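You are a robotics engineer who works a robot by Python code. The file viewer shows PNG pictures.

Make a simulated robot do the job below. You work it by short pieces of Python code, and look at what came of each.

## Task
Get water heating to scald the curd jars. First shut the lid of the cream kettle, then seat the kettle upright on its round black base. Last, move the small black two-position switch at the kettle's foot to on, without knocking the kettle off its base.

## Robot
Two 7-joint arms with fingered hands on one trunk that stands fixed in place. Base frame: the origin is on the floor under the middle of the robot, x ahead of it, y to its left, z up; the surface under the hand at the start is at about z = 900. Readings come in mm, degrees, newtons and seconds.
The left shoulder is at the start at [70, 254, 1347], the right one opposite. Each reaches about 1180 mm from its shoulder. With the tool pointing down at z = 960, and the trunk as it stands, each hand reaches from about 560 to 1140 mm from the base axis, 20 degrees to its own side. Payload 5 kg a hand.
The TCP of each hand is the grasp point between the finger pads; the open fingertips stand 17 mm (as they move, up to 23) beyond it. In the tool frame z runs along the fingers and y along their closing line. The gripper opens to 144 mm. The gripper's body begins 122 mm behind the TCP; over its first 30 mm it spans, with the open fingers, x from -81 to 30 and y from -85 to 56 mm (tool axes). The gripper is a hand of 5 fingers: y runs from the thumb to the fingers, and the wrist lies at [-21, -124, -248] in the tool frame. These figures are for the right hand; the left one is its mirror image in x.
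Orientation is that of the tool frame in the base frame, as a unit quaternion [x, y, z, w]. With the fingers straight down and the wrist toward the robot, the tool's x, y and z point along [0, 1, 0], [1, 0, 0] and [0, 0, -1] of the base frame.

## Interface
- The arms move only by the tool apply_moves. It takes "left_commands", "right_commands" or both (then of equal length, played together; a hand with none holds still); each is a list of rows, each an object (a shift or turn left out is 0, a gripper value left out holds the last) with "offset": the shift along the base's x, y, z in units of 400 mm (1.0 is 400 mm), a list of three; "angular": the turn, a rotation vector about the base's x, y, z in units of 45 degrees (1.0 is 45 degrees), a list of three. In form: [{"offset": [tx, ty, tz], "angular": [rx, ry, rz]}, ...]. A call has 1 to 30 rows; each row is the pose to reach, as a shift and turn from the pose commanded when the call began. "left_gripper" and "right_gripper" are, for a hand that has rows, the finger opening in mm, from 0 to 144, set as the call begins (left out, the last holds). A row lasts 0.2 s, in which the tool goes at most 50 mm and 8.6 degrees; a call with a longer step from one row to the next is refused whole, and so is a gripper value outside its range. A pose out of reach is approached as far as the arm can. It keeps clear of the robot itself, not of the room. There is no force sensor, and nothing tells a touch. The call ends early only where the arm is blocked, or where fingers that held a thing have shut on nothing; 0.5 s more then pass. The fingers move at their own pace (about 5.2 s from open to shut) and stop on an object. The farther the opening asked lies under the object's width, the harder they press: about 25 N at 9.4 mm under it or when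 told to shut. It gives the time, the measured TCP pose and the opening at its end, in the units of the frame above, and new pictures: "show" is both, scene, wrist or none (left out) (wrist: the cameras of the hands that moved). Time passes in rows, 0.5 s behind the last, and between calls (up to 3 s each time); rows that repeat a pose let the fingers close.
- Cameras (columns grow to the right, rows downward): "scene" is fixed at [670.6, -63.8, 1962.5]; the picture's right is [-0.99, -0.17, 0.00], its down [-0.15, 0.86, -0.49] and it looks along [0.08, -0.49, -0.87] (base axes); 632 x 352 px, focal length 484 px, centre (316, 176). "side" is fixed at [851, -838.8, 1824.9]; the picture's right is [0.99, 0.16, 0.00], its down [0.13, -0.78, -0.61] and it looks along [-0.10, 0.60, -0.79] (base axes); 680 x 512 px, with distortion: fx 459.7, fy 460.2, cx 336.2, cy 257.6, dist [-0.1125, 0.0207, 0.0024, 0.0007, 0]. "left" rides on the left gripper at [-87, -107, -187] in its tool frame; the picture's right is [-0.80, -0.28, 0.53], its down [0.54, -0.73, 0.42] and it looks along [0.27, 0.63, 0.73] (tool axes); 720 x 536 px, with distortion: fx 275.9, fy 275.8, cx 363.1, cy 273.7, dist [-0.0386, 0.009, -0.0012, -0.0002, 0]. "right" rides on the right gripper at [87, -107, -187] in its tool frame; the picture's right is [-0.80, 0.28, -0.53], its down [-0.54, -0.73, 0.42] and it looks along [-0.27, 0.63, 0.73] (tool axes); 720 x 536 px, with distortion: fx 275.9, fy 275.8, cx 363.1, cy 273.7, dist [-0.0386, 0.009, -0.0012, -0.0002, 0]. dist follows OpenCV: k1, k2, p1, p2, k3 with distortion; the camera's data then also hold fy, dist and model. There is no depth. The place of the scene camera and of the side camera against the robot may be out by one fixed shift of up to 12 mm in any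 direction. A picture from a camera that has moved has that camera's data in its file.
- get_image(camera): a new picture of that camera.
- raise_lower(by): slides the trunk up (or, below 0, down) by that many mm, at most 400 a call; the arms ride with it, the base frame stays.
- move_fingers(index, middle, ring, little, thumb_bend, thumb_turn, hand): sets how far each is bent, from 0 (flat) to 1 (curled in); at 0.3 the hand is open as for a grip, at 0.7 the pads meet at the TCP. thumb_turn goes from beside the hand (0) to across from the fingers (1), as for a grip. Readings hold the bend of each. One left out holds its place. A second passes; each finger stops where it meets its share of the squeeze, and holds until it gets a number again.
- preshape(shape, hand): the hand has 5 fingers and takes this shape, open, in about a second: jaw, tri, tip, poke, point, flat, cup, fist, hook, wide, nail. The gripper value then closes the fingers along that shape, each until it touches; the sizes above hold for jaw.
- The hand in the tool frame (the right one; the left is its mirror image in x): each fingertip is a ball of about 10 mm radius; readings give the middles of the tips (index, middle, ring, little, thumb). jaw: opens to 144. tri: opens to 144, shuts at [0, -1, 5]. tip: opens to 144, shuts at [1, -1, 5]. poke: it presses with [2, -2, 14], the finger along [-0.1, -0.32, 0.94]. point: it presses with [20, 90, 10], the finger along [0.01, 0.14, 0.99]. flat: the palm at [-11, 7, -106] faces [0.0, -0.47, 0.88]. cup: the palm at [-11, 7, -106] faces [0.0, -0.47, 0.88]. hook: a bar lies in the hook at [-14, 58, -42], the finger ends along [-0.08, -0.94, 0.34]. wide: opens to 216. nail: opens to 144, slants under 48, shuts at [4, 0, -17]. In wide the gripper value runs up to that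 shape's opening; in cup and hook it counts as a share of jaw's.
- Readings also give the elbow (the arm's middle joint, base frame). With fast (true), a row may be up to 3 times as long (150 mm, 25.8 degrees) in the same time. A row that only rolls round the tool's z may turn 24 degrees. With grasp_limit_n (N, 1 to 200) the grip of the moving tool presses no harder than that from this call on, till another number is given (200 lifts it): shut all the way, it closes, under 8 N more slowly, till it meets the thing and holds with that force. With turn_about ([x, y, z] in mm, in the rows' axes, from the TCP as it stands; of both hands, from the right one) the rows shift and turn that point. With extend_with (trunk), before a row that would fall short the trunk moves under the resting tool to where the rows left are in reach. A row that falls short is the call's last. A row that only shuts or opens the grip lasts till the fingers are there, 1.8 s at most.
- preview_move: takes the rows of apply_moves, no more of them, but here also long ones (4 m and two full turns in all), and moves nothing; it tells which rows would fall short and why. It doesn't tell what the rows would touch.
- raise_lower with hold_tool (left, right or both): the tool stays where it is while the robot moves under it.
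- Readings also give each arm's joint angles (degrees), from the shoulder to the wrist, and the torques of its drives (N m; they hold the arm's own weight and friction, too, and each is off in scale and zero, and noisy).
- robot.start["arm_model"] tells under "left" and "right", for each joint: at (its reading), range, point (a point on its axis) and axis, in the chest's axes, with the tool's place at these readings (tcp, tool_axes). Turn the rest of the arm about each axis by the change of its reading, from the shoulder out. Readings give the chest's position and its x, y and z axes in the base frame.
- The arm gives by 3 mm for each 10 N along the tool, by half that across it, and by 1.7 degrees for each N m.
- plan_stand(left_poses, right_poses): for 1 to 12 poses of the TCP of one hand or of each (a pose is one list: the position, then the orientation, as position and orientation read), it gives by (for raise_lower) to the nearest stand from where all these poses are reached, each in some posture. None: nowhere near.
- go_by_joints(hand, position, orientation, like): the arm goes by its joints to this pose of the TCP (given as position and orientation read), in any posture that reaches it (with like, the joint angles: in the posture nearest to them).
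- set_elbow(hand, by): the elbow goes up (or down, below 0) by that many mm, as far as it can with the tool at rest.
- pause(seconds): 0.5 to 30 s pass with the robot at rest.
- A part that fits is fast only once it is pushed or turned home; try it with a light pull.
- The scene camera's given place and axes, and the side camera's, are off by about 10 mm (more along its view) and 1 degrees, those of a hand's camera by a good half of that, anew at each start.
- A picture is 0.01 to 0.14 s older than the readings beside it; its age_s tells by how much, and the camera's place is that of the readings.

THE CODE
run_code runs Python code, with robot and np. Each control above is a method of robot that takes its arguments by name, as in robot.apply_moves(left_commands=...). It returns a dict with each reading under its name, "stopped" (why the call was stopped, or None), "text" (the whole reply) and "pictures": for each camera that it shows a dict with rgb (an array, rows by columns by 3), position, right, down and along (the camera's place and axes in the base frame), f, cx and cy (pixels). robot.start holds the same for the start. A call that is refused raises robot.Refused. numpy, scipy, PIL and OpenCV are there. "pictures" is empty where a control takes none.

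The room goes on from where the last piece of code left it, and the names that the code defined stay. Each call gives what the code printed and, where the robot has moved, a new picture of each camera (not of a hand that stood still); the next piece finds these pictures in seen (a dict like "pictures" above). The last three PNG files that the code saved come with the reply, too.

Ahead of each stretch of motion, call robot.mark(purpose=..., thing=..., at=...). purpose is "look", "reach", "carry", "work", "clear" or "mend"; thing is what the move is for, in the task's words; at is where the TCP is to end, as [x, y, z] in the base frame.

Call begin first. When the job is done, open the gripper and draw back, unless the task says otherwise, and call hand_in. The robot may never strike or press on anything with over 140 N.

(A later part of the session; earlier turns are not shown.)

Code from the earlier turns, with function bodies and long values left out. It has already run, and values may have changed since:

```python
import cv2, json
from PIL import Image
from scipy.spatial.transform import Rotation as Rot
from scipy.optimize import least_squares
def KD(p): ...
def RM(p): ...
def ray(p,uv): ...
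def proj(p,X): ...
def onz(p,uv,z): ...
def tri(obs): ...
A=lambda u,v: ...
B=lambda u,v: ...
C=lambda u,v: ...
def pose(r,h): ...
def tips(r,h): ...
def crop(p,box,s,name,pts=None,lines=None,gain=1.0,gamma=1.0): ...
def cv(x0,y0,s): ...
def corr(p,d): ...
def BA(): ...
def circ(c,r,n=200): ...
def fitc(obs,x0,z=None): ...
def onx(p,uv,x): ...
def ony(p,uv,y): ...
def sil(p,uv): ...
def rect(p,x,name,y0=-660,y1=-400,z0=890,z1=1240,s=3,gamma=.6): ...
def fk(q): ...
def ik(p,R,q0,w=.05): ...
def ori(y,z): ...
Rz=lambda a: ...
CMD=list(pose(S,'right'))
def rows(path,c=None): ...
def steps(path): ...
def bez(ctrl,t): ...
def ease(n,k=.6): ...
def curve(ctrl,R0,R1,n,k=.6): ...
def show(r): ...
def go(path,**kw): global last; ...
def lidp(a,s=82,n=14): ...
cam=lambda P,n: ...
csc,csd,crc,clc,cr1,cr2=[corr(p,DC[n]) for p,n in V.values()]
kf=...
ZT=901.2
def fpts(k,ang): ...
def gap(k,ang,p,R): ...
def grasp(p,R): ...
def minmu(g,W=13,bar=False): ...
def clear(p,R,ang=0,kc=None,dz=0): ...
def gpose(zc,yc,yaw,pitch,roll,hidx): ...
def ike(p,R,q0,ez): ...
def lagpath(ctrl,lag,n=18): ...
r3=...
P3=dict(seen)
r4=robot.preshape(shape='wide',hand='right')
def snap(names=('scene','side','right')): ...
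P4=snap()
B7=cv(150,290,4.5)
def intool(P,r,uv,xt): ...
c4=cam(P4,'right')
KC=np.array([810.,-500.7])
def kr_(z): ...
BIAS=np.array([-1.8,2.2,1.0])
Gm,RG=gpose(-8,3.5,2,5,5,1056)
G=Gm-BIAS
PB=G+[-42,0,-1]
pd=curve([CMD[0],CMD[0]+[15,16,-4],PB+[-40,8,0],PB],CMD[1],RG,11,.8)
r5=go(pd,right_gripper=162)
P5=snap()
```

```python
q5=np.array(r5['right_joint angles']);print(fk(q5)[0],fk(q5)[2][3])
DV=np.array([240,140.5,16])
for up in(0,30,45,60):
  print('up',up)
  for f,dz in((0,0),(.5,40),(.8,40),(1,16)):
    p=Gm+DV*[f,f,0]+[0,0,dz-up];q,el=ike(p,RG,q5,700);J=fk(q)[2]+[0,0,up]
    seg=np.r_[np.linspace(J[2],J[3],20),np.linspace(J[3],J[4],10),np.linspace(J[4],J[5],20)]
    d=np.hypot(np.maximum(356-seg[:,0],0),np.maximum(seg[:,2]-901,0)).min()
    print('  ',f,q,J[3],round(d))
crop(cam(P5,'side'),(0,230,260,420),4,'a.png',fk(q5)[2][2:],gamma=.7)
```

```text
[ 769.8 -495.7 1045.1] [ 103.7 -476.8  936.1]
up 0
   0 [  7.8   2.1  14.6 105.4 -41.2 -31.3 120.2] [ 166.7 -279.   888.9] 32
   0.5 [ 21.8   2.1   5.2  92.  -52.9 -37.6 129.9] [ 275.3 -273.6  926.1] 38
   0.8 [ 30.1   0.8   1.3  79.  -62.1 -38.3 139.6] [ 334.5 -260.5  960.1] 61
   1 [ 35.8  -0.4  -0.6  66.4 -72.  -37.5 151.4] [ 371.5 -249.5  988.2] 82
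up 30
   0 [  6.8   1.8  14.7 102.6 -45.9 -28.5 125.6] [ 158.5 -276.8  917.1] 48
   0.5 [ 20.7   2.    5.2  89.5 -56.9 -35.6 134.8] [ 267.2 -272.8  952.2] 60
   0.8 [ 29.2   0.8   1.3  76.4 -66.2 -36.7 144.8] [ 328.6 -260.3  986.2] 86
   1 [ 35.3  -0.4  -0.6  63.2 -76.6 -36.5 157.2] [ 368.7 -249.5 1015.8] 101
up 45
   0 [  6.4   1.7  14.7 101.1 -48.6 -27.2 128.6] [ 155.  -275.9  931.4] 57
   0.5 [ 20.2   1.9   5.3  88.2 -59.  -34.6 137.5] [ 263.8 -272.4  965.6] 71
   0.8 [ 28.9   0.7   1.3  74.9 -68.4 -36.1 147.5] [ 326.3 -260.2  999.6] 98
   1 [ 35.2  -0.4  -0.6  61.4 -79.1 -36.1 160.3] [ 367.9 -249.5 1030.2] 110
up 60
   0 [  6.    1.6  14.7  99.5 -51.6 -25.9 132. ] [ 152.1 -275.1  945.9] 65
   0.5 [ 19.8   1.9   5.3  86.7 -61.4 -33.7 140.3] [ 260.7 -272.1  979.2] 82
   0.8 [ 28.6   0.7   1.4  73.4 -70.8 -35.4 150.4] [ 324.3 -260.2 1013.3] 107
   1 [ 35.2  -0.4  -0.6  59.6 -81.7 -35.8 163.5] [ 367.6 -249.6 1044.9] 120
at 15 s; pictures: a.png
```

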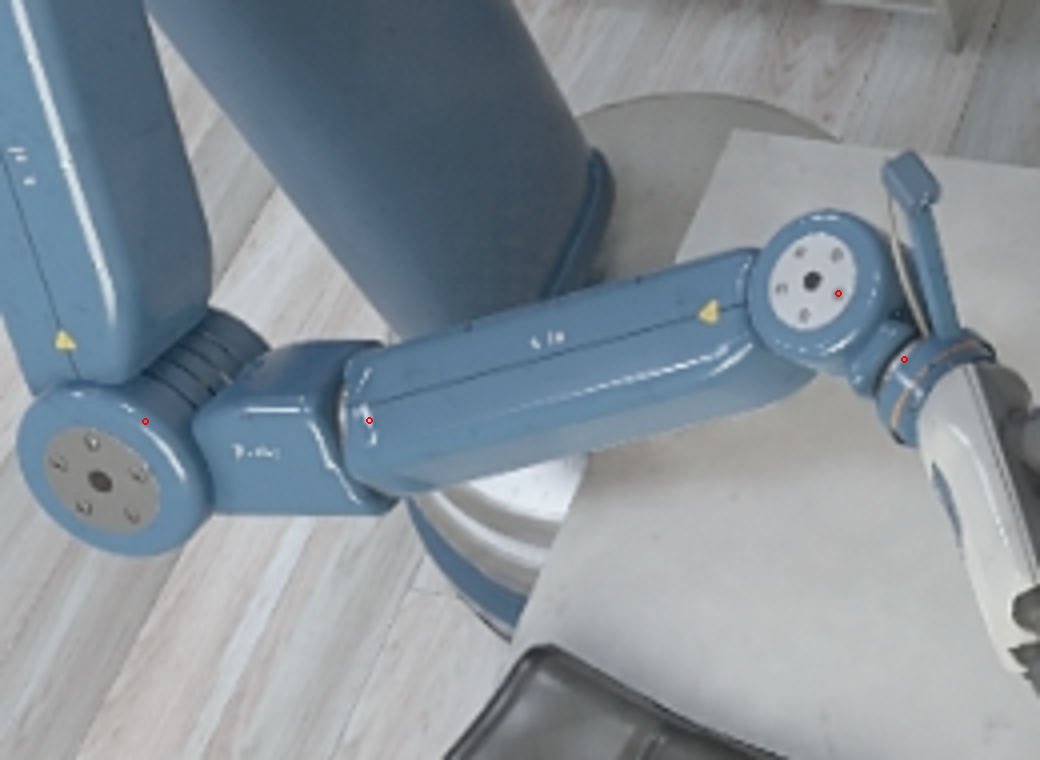

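```python
robot.mark(purpose='reach',thing='cream kettle',at=G.tolist())
r6=robot.raise_lower(by=60,hold_tool='right');show(r6)
tail=curve([CMD[0],G],RG,RG,2)+curve([G,G+[0,0,60],G+[240,140,70],G+[240,140,16]],RG,RG,8)
print(robot.preview_move(right_commands=rows(tail))['text'])
print(robot.preview_move(right_commands=rows([(G,RG)]))['text'])
print(G+RG.apply(r6['right_fingertips']))
```

```text
stopped None
clock 17.1
right_position [776.5, -498.8, 1037.8]
right_orientation [0.736, 0.045, 0.676, 0.017]
right_gripper_width 159.7
right_bend [0.27, 0.27, 0.26, 0.23, 0.16, 0.97]
right_fingertips [[7.9, 91.7, -0.6], [-16.4, 91.2, 1.3], [-39.0, 92.0, -5.2], [-61.4, 86.9, -31.0], [0.4, -91.6, -1.5]]
right_joint angles [-1.7, 26.6, -5.7, 106.1, -53.2, -48.1, 158.9]
right_joint torques [17.47, 16.29, 8.83, 17.33, -2.68, 0.58, -0.56]
right_elbow [90.6, -462.7, 984.1]
chest position [8.1, -2.0, 1406.0]
err [-1.1  0.3  0.2] [ 0.1 -0.   0.1]
every row is in reach
right fingertips at the last pose, as now bent (base frame): [[1062.0, -448.0, 1072.0], [1061.0, -451.0, 1048.0], [1053.0, -454.0, 1025.0], [1025.0, -452.0, 1005.0], [1053.0, -267.0, 1048.0]]
every row is in reach
right fingertips at the last pose, as now bent (base frame): [[822.0, -588.0, 1056.0], [821.0, -591.0, 1032.0], [813.0, -594.0, 1009.0], [785.0, -592.0, 989.0], [813.0, -407.0, 1032.0]]
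[[ 823.6 -589.7 1054.4]
 [ 823.4 -591.3 1030.1]
 [ 815.1 -594.4 1008.3]
 [ 787.3 -592.2  987.9]
 [ 814.3 -408.  1031.1]]
at 17 s; pictures: scene, left, side
```

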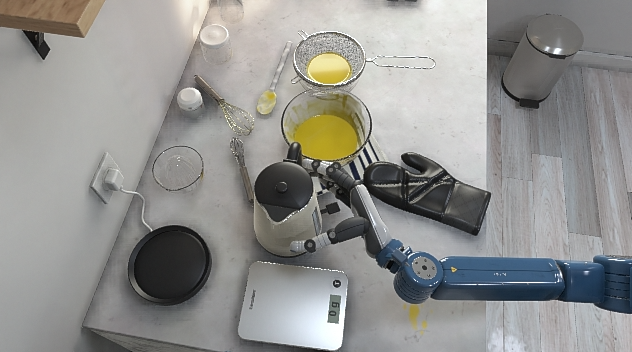

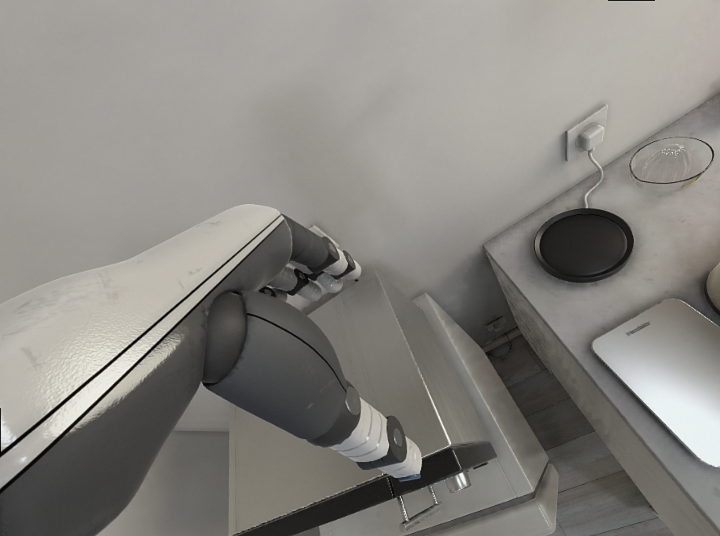

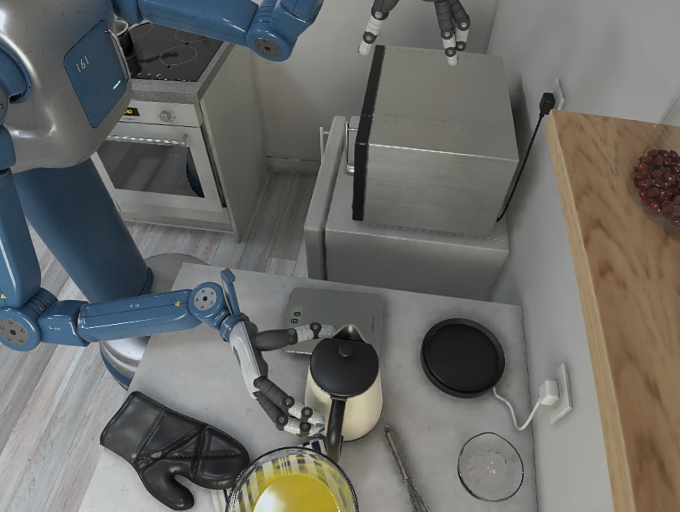

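```python
r7=go(curve([CMD[0],G],RG,RG,5,.8))
P7=snap()
def views(P,r,b1=(230,300,410,480),b2=(230,120,400,280)):
    crop(cam(P,'side'),b1,5,'a.png',gamma=.7)
    crop(cam(P,'scene'),b2,6,'b.png',gamma=.7)
views(P7,r7)
print(tips(r7,'right'))
```

```text
stopped None
clock 18.4
right_position [817.4, -499.4, 1039.5]
right_orientation [0.735, 0.044, 0.677, 0.018]
right_gripper_width 159.7
right_bend [0.27, 0.27, 0.26, 0.23, 0.16, 0.97]
right_fingertips [[7.9, 91.7, -0.6], [-16.4, 91.2, 1.3], [-39.0, 92.0, -5.2], [-61.4, 86.9, -31.0], [0.4, -91.6, -1.5]]
right_joint angles [3.4, 22.4, -4.1, 100.8, -53.8, -44.2, 155.7]
right_joint torques [20.3, 14.31, 7.14, 18.5, -2.56, 0.89, -0.55]
right_elbow [131.8, -428.8, 977.7]
chest position [8.5, -1.8, 1406.4]
err [-2.2 -0.3  0.9] [ 0.1 -0.2 -0.1]
[[ 821.1 -590.  1055.3]
 [ 821.1 -591.6 1030.9]
 [ 812.8 -594.6 1009.1]
 [ 785.1 -592.4  988.6]
 [ 812.2 -408.2 1032.1]]
at 18 s; pictures: scene, right, side, a.png, b.png
```

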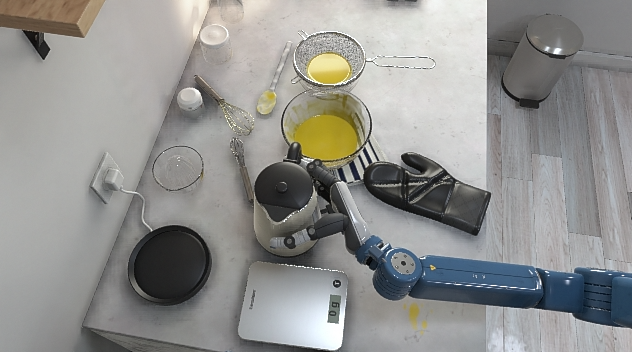

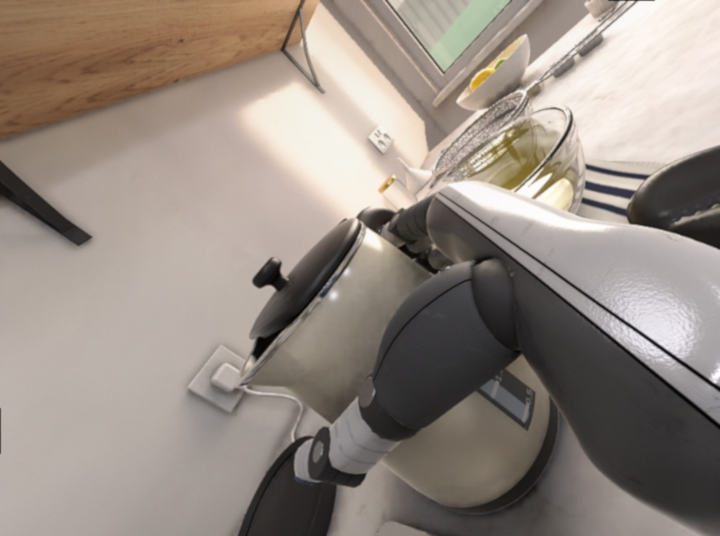

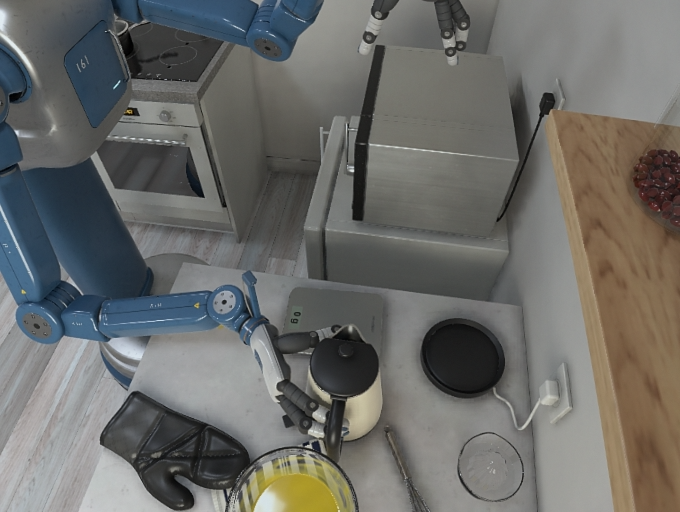

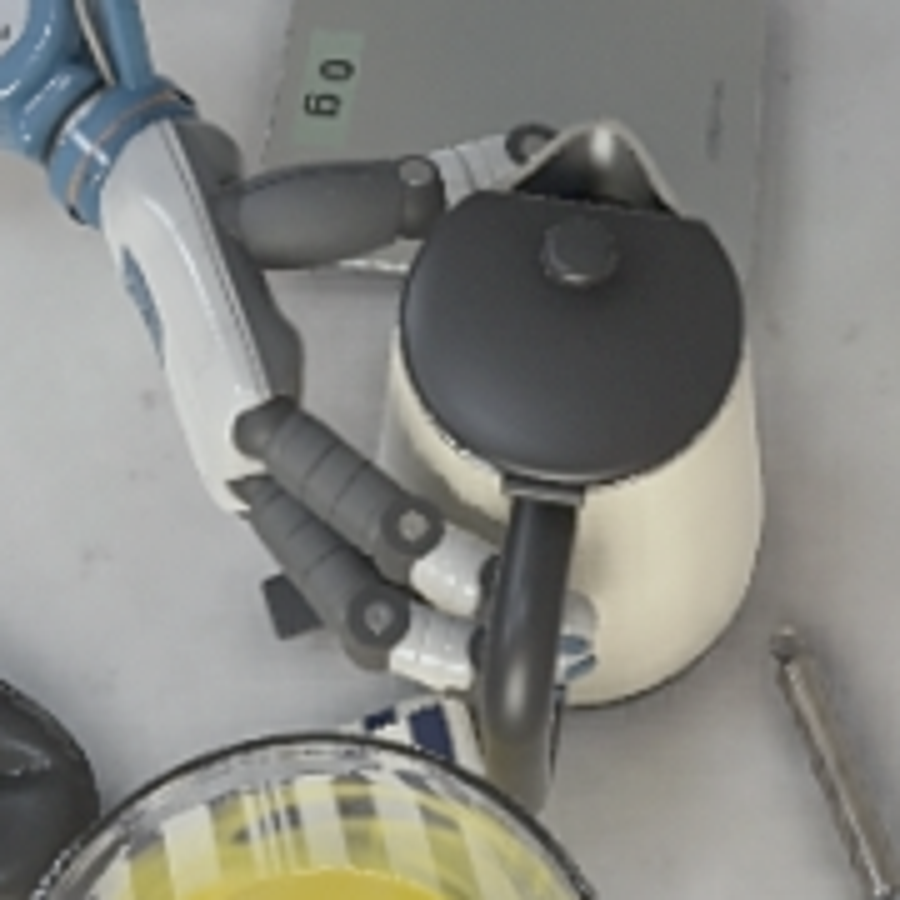

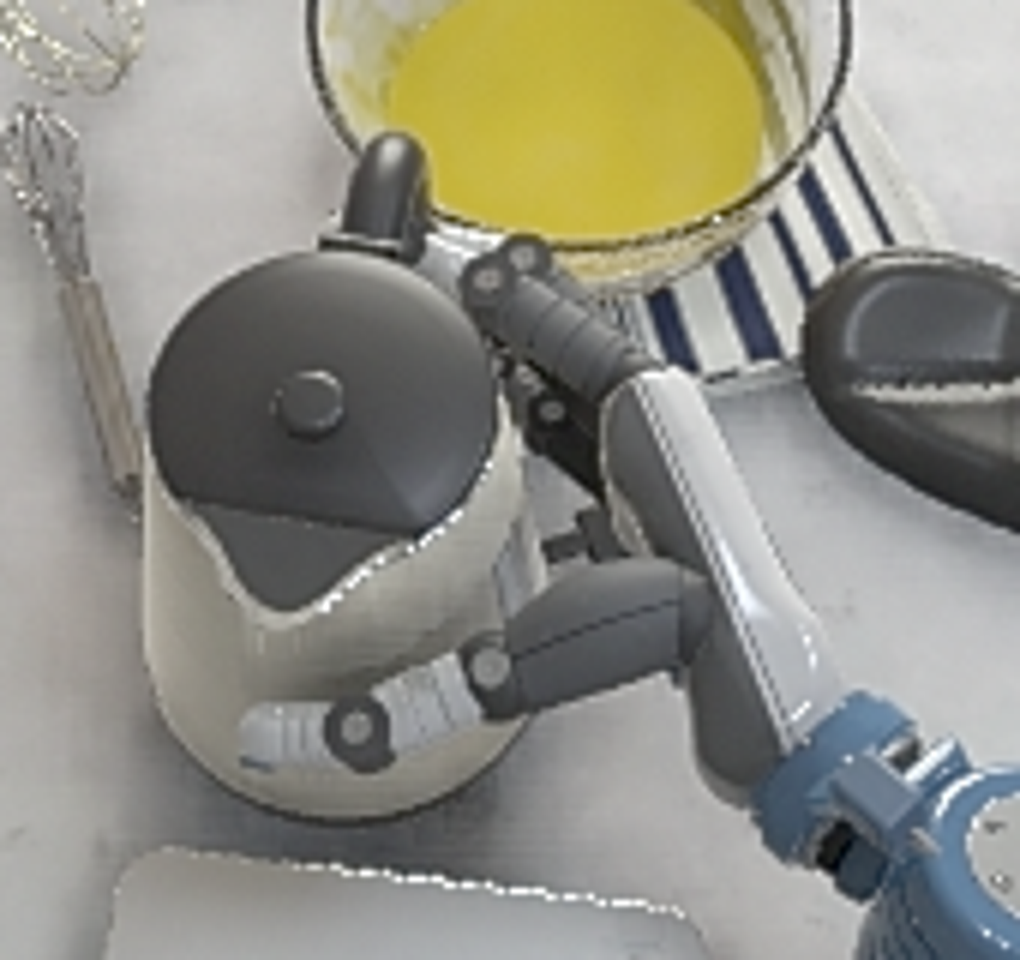

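```python
r8=go([tuple(CMD)]*2,right_gripper=0)
P8=snap();views(P8,r8)
print(tips(r8,'right'));print(r8['text'][-400:])
```

```text
stopped None
clock 20.8
right_position [817.1, -501.2, 1039.7]
right_orientation [0.736, 0.041, 0.675, 0.02]
right_gripper_width 137.8
right_bend [0.31, 0.38, 0.37, 0.37, 0.33, 0.98]
right_fingertips [[8.0, 78.8, 5.2], [-15.0, 67.9, 6.4], [-37.9, 70.1, 0.1], [-61.2, 71.0, -21.9], [-0.6, -79.4, 4.1]]
right_joint angles [3.4, 22.2, -3.9, 100.9, -53.7, -44.8, 155.4]
right_joint torques [22.06, 11.68, 4.47, 19.17, -2.45, 2.22, -0.54]
right_elbow [130.1, -428.8, 973.2]
chest position [7.6, -3.4, 1406.1]
err [-2.5 -2.1  1.1] [ 0.1  0.  -0.5]
[[ 825.6 -578.8 1053.9]
 [ 824.5 -570.  1030. ]
 [ 816.3 -574.3 1008. ]
 [ 792.5 -577.8  986.9]
 [ 818.5 -422.1 1032. ]]
ght_joint angles: [3.4, 22.2, -3.9, 100.9, -53.7, -44.8, 155.4]
right_joint torques: [22.06, 11.68, 4.47, 19.17, -2.45, 2.22, -0.54]
right_elbow: [130.1, -428.8, 973.2]
right joints allow a turn about the tool's z of: [180.0, -280.0]
trunk travel left (down, up): [-504.0, 436.0]
chest position: [7.6, -3.4, 1406.1]
chest axes: [[1.0, -0.0001, -0.0055], [0.0001, 1.0, 0.0024], [0.0055, -0.0024, 1.0]]
at 21 s; pictures: scene, right, side, a.png, b.png
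```

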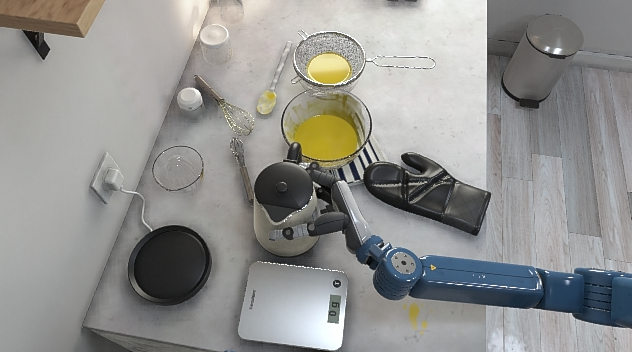

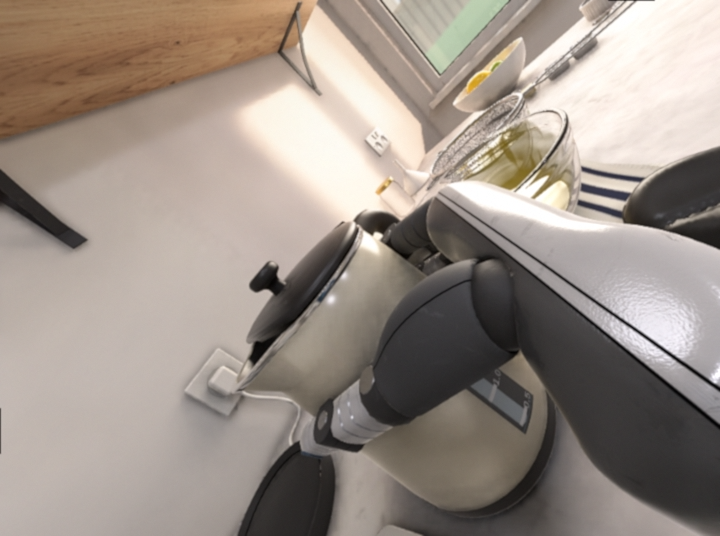

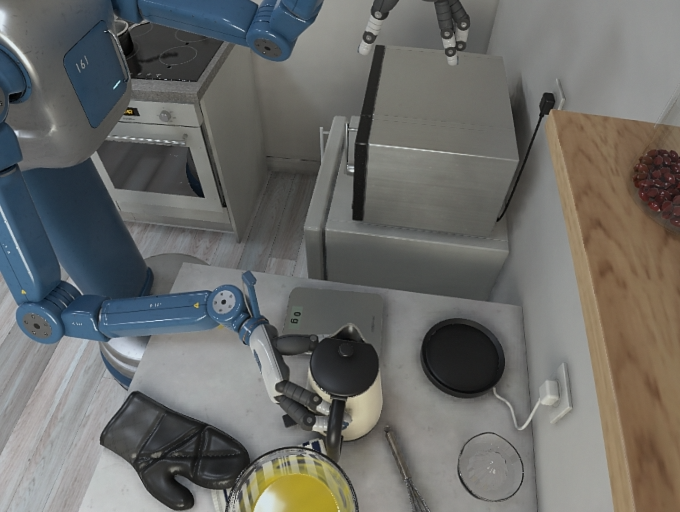

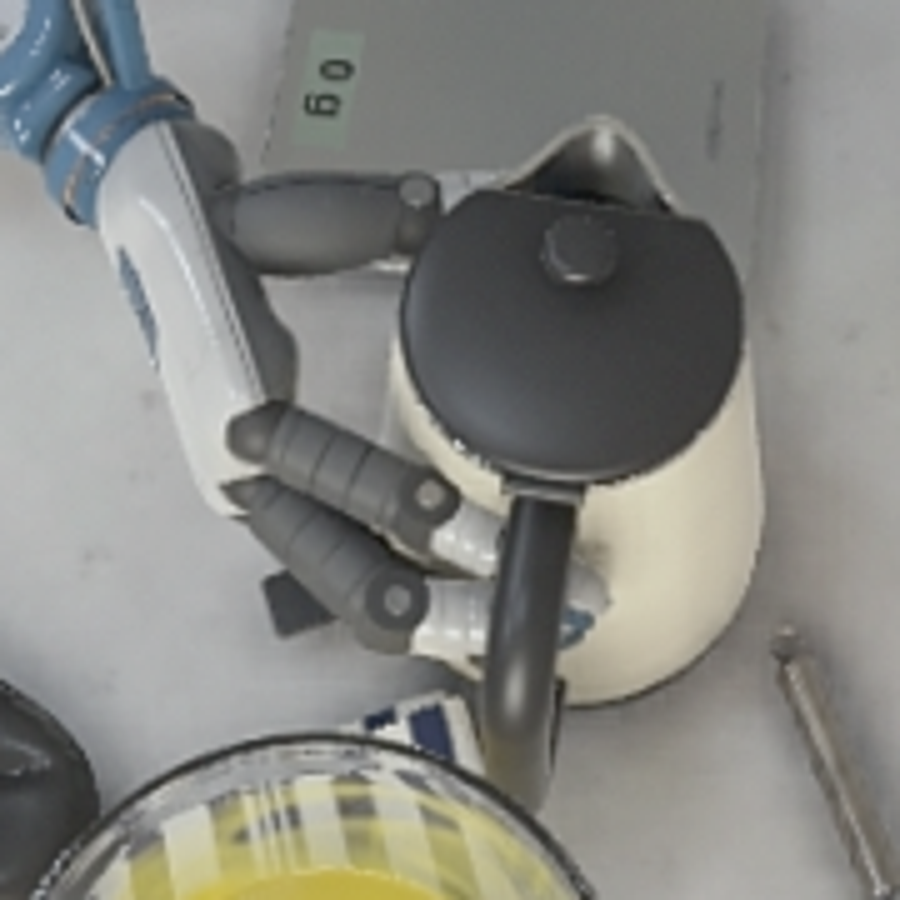

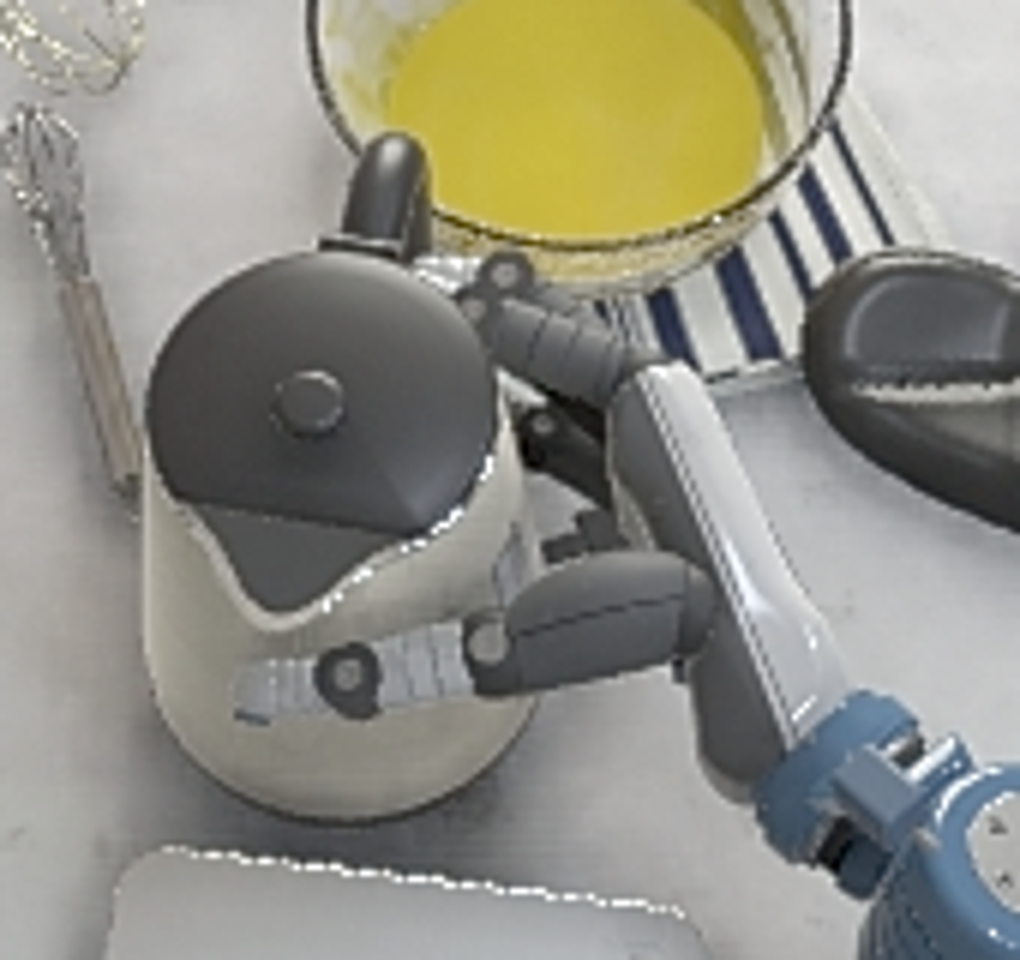

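```python
robot.mark(purpose='carry',thing='cream kettle',at=(G+DV).tolist())
r9=go(curve([CMD[0],G+[2,4,22]],RG,RG,5,.9),show='wrist')
P9=snap();views(P9,r9)
a=np.hstack([P8['right']['rgb'][170:536,200:580],r9['pictures']['right']['rgb'][170:536,200:580],P9['right']['rgb'][170:536,200:580]]);Image.fromarray(a).save('c.png')
```

```text
stopped None
clock 22.5
right_position [820.8, -495.1, 1061.4]
right_orientation [0.736, 0.042, 0.675, 0.017]
right_gripper_width 136.5
right_bend [0.31, 0.38, 0.37, 0.36, 0.32, 0.98]
right_fingertips [[6.5, 77.1, 5.3], [-15.9, 67.3, 6.7], [-39.1, 68.9, 0.5], [-61.5, 72.1, -22.3], [-0.5, -82.5, 2.7]]
right_joint angles [4.2, 23.2, -4.6, 103.3, -50.4, -46.6, 152.1]
right_joint torques [30.13, 16.95, 11.31, 25.59, -4.48, 2.28, -0.05]
right_elbow [138.6, -436.0, 980.2]
chest position [10.7, -4.1, 1407.3]
err [-0.8  0.   0.8] [ 0.3  0.  -0.2]
at 23 s; pictures: scene, right, side, a.png, b.png, c.png
```

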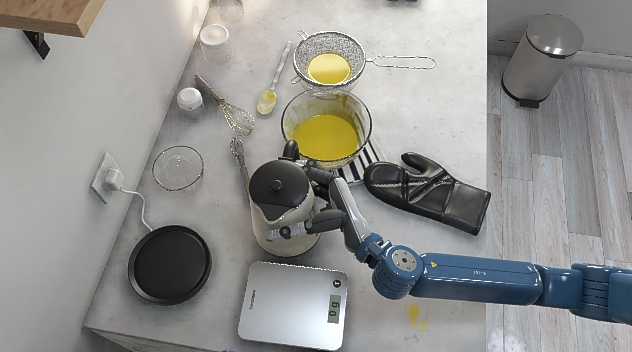

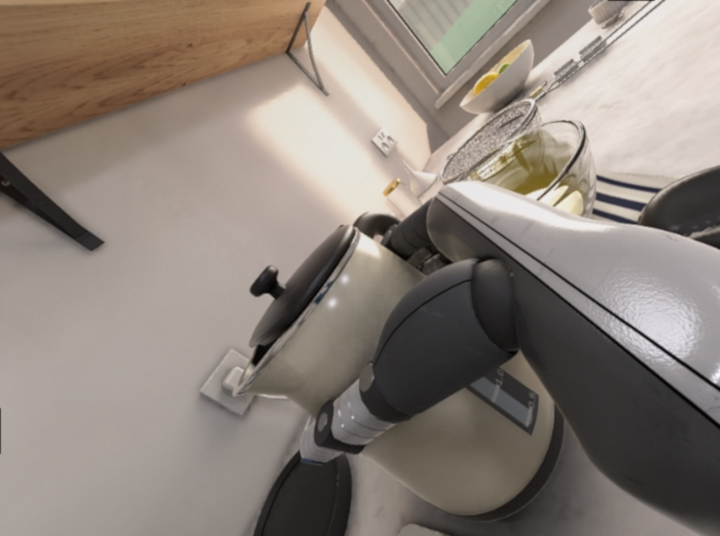

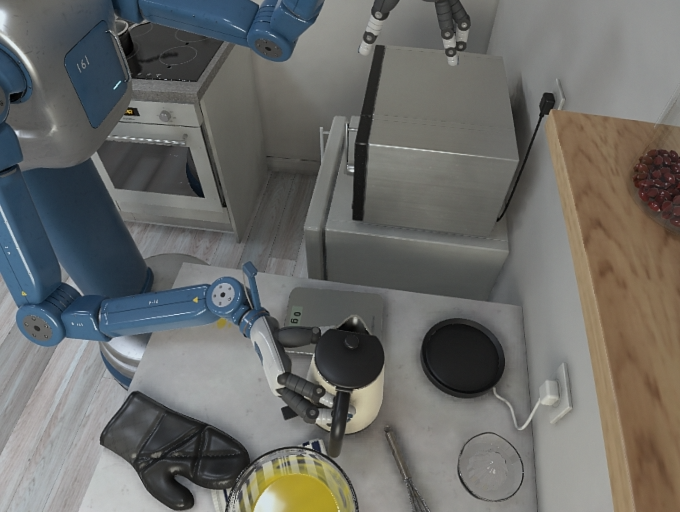

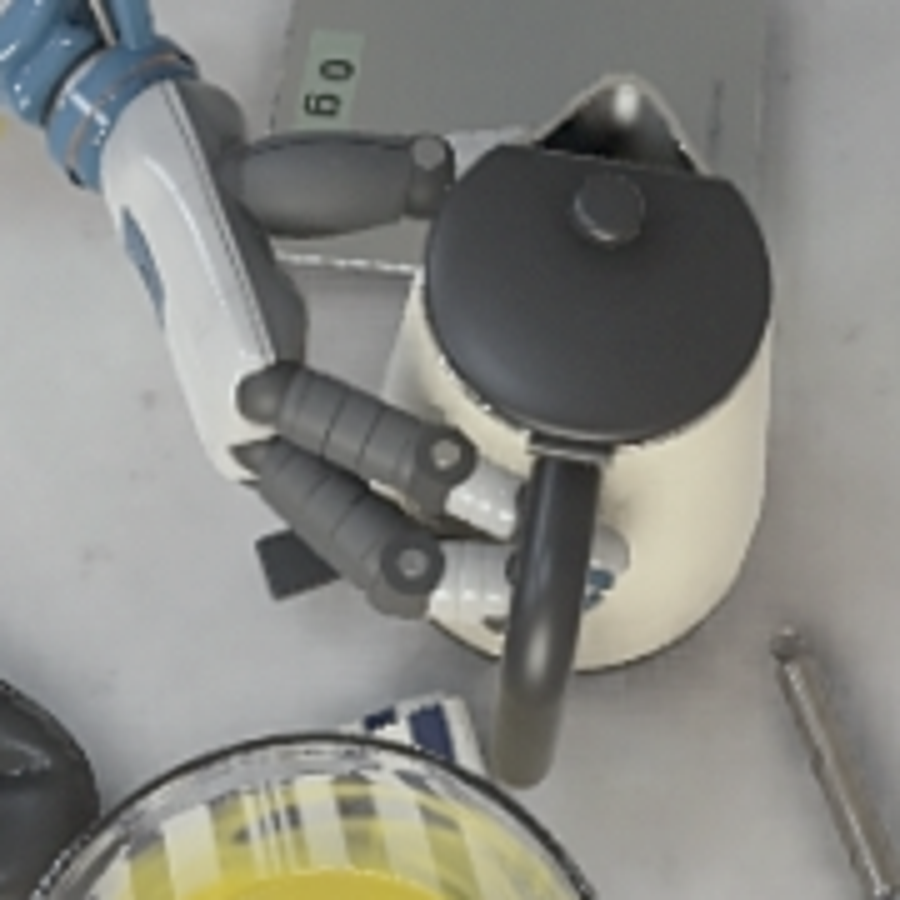

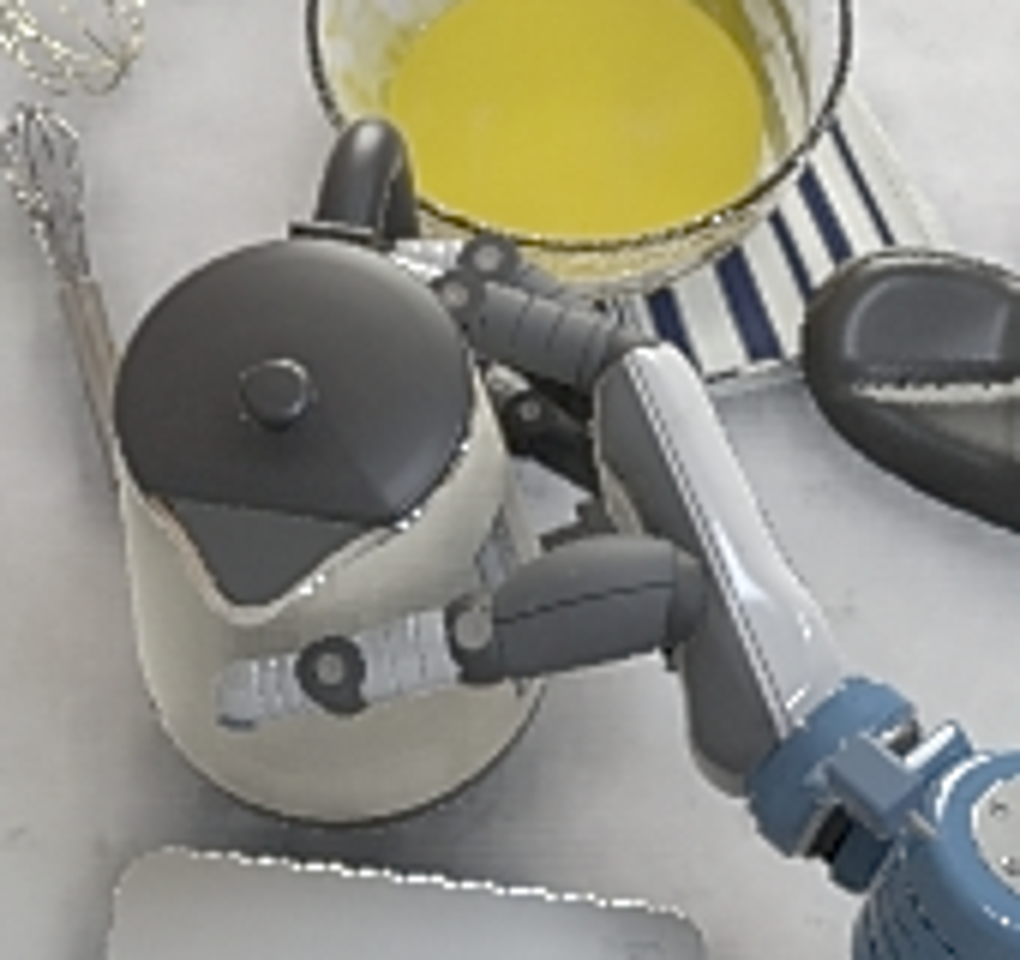

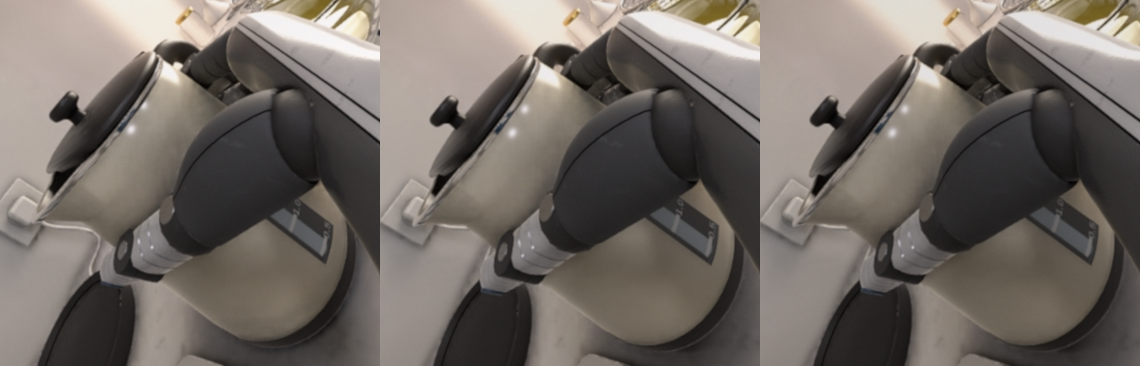

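```python
SB=cv(230,300,5);SA=cv(230,120,6)
K0=np.r_[KC,ZT]
ref={'knob':((309,403),(579,252)),'spout':((275,620),(603,120)),'hinge':((358,245),(543,492))}
KM={n:tri([(csc,SA(*a)),(csd,SB(*b))])[0]-K0 for n,(a,b) in ref.items()}
KM['pb']=onz(csd,SB(280,640),921)-K0;KM['pl']=onz(csd,SB(260,583),923)-K0
print(KM)
FOOT=circ(kf[:3],kf[3],720)-K0
def kfit(obs,edges,x0):
    def res(x):
        R=Rot.from_rotvec(x[3:],degrees=True);r=[]
        for c,n,uv in obs:r+=list(proj(c,x[:3]+R.apply(KM[n]))[0]-uv)
        for c,L in edges:
            cont=proj(c,x[:3]+R.apply(FOOT))
            for uv in L:
                i=np.linalg.norm(cont[:-1]-uv,axis=1).argmin();t=cont[i+1]-cont[i];t/=np.linalg.norm(t);e=uv-cont[i];r.append(t[0]*e[1]-t[1]*e[0])
        return r
    s=least_squares(res,x0);print('kettle',s.x,'res',s.fun);return s.x[:3],Rot.from_rotvec(s.x[3:],degrees=True)
kp,kR=kfit([(csc,'knob',SA(275,394)),(csc,'spout',SA(242,617)),(csc,'hinge',SA(328,233)),(csd,'knob',SB(608,208)),(csd,'spout',SB(626,73)),(csd,'hinge',SB(568,449)),(csd,'pb',SB(276,602)),(csd,'pl',SB(254,543))],
 [(csc,[SA(335,828),SA(460,787),SA(230,793)]),(csd,[SB(585,672),SB(660,650)])],np.r_[K0+[0,0,20],0,0,0])
n=robot.get_image(camera='right')['pictures']['right']['rgb']
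f=lambda a:cv2.cvtColor(a,cv2.COLOR_RGB2GRAY).astype(np.float32)
for box in((245,310,240,305),(370,445,470,560)):
    sl=np.s_[box[0]:box[1],box[2]:box[3]];print(cv2.phaseCorrelate(f(r9['pictures']['right']['rgb'])[sl],f(n)[sl]))
```

```text
{'knob': array([ -0.1,  14.2, 222. ]), 'spout': array([ -0.8,  79.8, 196.3]), 'hinge': array([ -0.3, -60.6, 197.7]), 'pb': array([-102.6,  -70.4,   19.8]), 'pl': array([-114.9,  -50.1,   21.8])}
kettle [ 806.9 -492.   921.3    0.1    2.9    0.5] res [-0.  -0.2  0.4 -0.3  0.2 -0.1  0.  -0.4 -0.4  0.2  0.7 -0.1 -0.2 -0.5  0.  -0.3  0.1 -0.6 -0.6 -0.7 -0.7]
((-0.028087149931984356, 0.01838749545709817), 1.0017256293399834)
((0.04335017090760118, 0.4658320730806551), 0.9900837410820855)
at 23 s; pictures: none, as the robot has not moved
```

```python
BC=np.array([1049.8,-360.3,917.])
def hand_for(kp2,kR2,kp,kR):
    dR=kR2*kR.inv();return kp2+dR.apply(CMD[0]-kp),dR*CMD[1]
q9=np.array(r9['right_joint angles'])
for yaw in(10,0,-10,-20):
    p,R=hand_for(BC,Rz(yaw),kp,kR)
    ks=curve([kp,kp+[5,0,40],kp+[60,20,35],BC+[-20,-10,45],BC+[0,0,16]],kR,Rz(yaw),16,.8)
    pe=[hand_for(a,b,kp,kR) for a,b in ks]
    print(yaw,*ike(p-[0,0,60],R,q9,700),robot.preview_move(right_commands=rows(pe+[(p-[0,0,4],R)]))['text'].split('\n')[0])
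print(np.array([a for a,b in ks]),steps(pe).T)
```

```text
10 [ 33.1   1.7   2.6  61.4 -82.8 -22.4 166.2] [ 354.3 -268.8  974.7] every row is in reach
0 [ 35.4  -0.2  -0.3  57.6 -88.2 -35.6 171.4] [ 369.1 -251.4  986.1] every row is in reach
-10 [ 39.3  -2.2  -2.6  50.8 -91.7 -48.4 175.5] [ 392.9 -234.1 1007.8] right hand would fall short: row 17 (row 17: joint 7 at its end (1 is at the shoulder); short by 18.0 mm and 0.0 degrees; another posture of the arm reaches the last pose; with extend_with the robot looks for a place from which the rows are in reach)
-20 [ 45.2  -4.1  -4.1  40.2 -94.  -60.7 180.3] [ 425.3 -217.  1043.5] right hand would fall short: row 14, 15, 16, 17 (row 14: joint 7 at its end (1 is at the shoulder); short by 6.0 mm and 1.0 degrees; another posture of the arm reaches the last pose; with extend_with the robot looks for a place from which the rows are in reach)
[[ 807.5 -492.   924.6]
 [ 809.2 -491.5  929.9]
 [ 813.1 -490.2  936.1]
 [ 820.5 -487.2  942.1]
 [ 832.7 -481.8  947.4]
 [ 850.4 -473.1  951.4]
 [ 873.6 -461.   954.1]
 [ 901.6 -445.9  955.3]
 [ 932.2 -428.6  955.3]
 [ 963.1 -410.9  953.9]
 [ 991.3 -394.4  951.4]
 [1014.6 -380.7  947.8]
 [1031.6 -370.7  943.6]
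 [1042.2 -364.5  939.2]
 [1047.7 -361.4  935.4]
 [1049.8 -360.3  933. ]] [[ 3.4  5.5  7.2  9.6 13.7 19.4 25.6 31.  34.4 34.9 32.1 26.7 19.6 12.6  7.1  3.3]
 [ 0.4  0.8  1.1  1.3  1.5  1.7  1.8  1.8  1.8  1.8  1.7  1.5  1.3  1.1  0.8  0.4]]
at 23 s; pictures: scene, side
```

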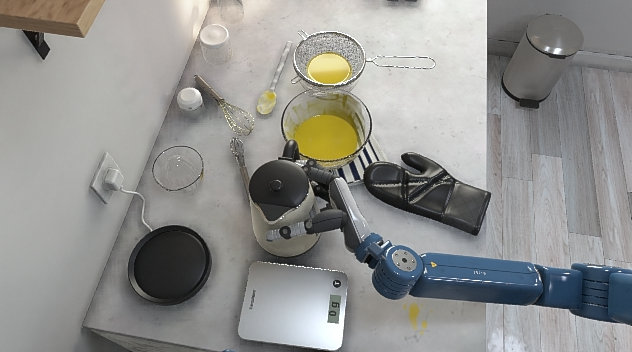

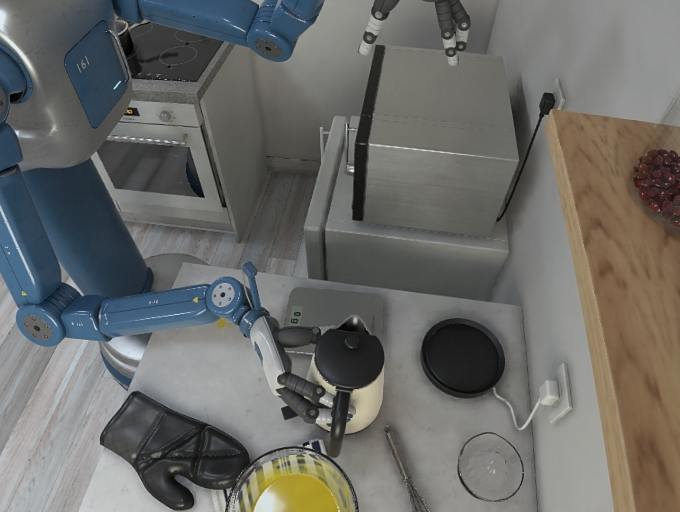

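```python
YK=6
ks=curve([kp,kp+[5,0,40],kp+[60,20,35],BC+[-20,-10,45],BC+[0,0,16]],kR,Rz(YK),16,.8)
pe=[hand_for(a,b,kp,kR) for a,b in ks]
robot.mark(purpose='carry',thing='cream kettle',at=(pe[-1][0]-[0,0,16]).tolist())
r10=go(pe,show='wrist')
P10=snap(('scene','side','right','left'))
views(P10,r10,(380,230,560,410),(80,160,250,320))
crop(cam(P10,'left'),(490,110,720,310),5,'c.png',gamma=.7)
```

```text
stopped None
clock 27.0
right_position [1056.9, -361.9, 1072.7]
right_orientation [0.717, 0.076, 0.693, -0.011]
right_gripper_width 137.1
right_bend [0.33, 0.38, 0.37, 0.37, 0.32, 0.98]
right_fingertips [[6.8, 76.3, 6.0], [-16.4, 68.2, 5.3], [-39.6, 70.5, 1.1], [-63.2, 70.9, -20.8], [0.1, -78.4, 3.8]]
right_joint angles [33.9, 10.6, -15.3, 65.5, -67.5, -39.3, 166.5]
right_joint torques [52.65, 5.45, 4.75, 26.93, -4.31, 0.83, -0.08]
right_elbow [356.1, -331.7, 1039.8]
chest position [11.5, -2.8, 1405.5]
err [-0.7  0.5 -0.1] [ 0.1  0.2 -0.5]
at 27 s; pictures: scene, right, side, a.png, b.png, c.png
```

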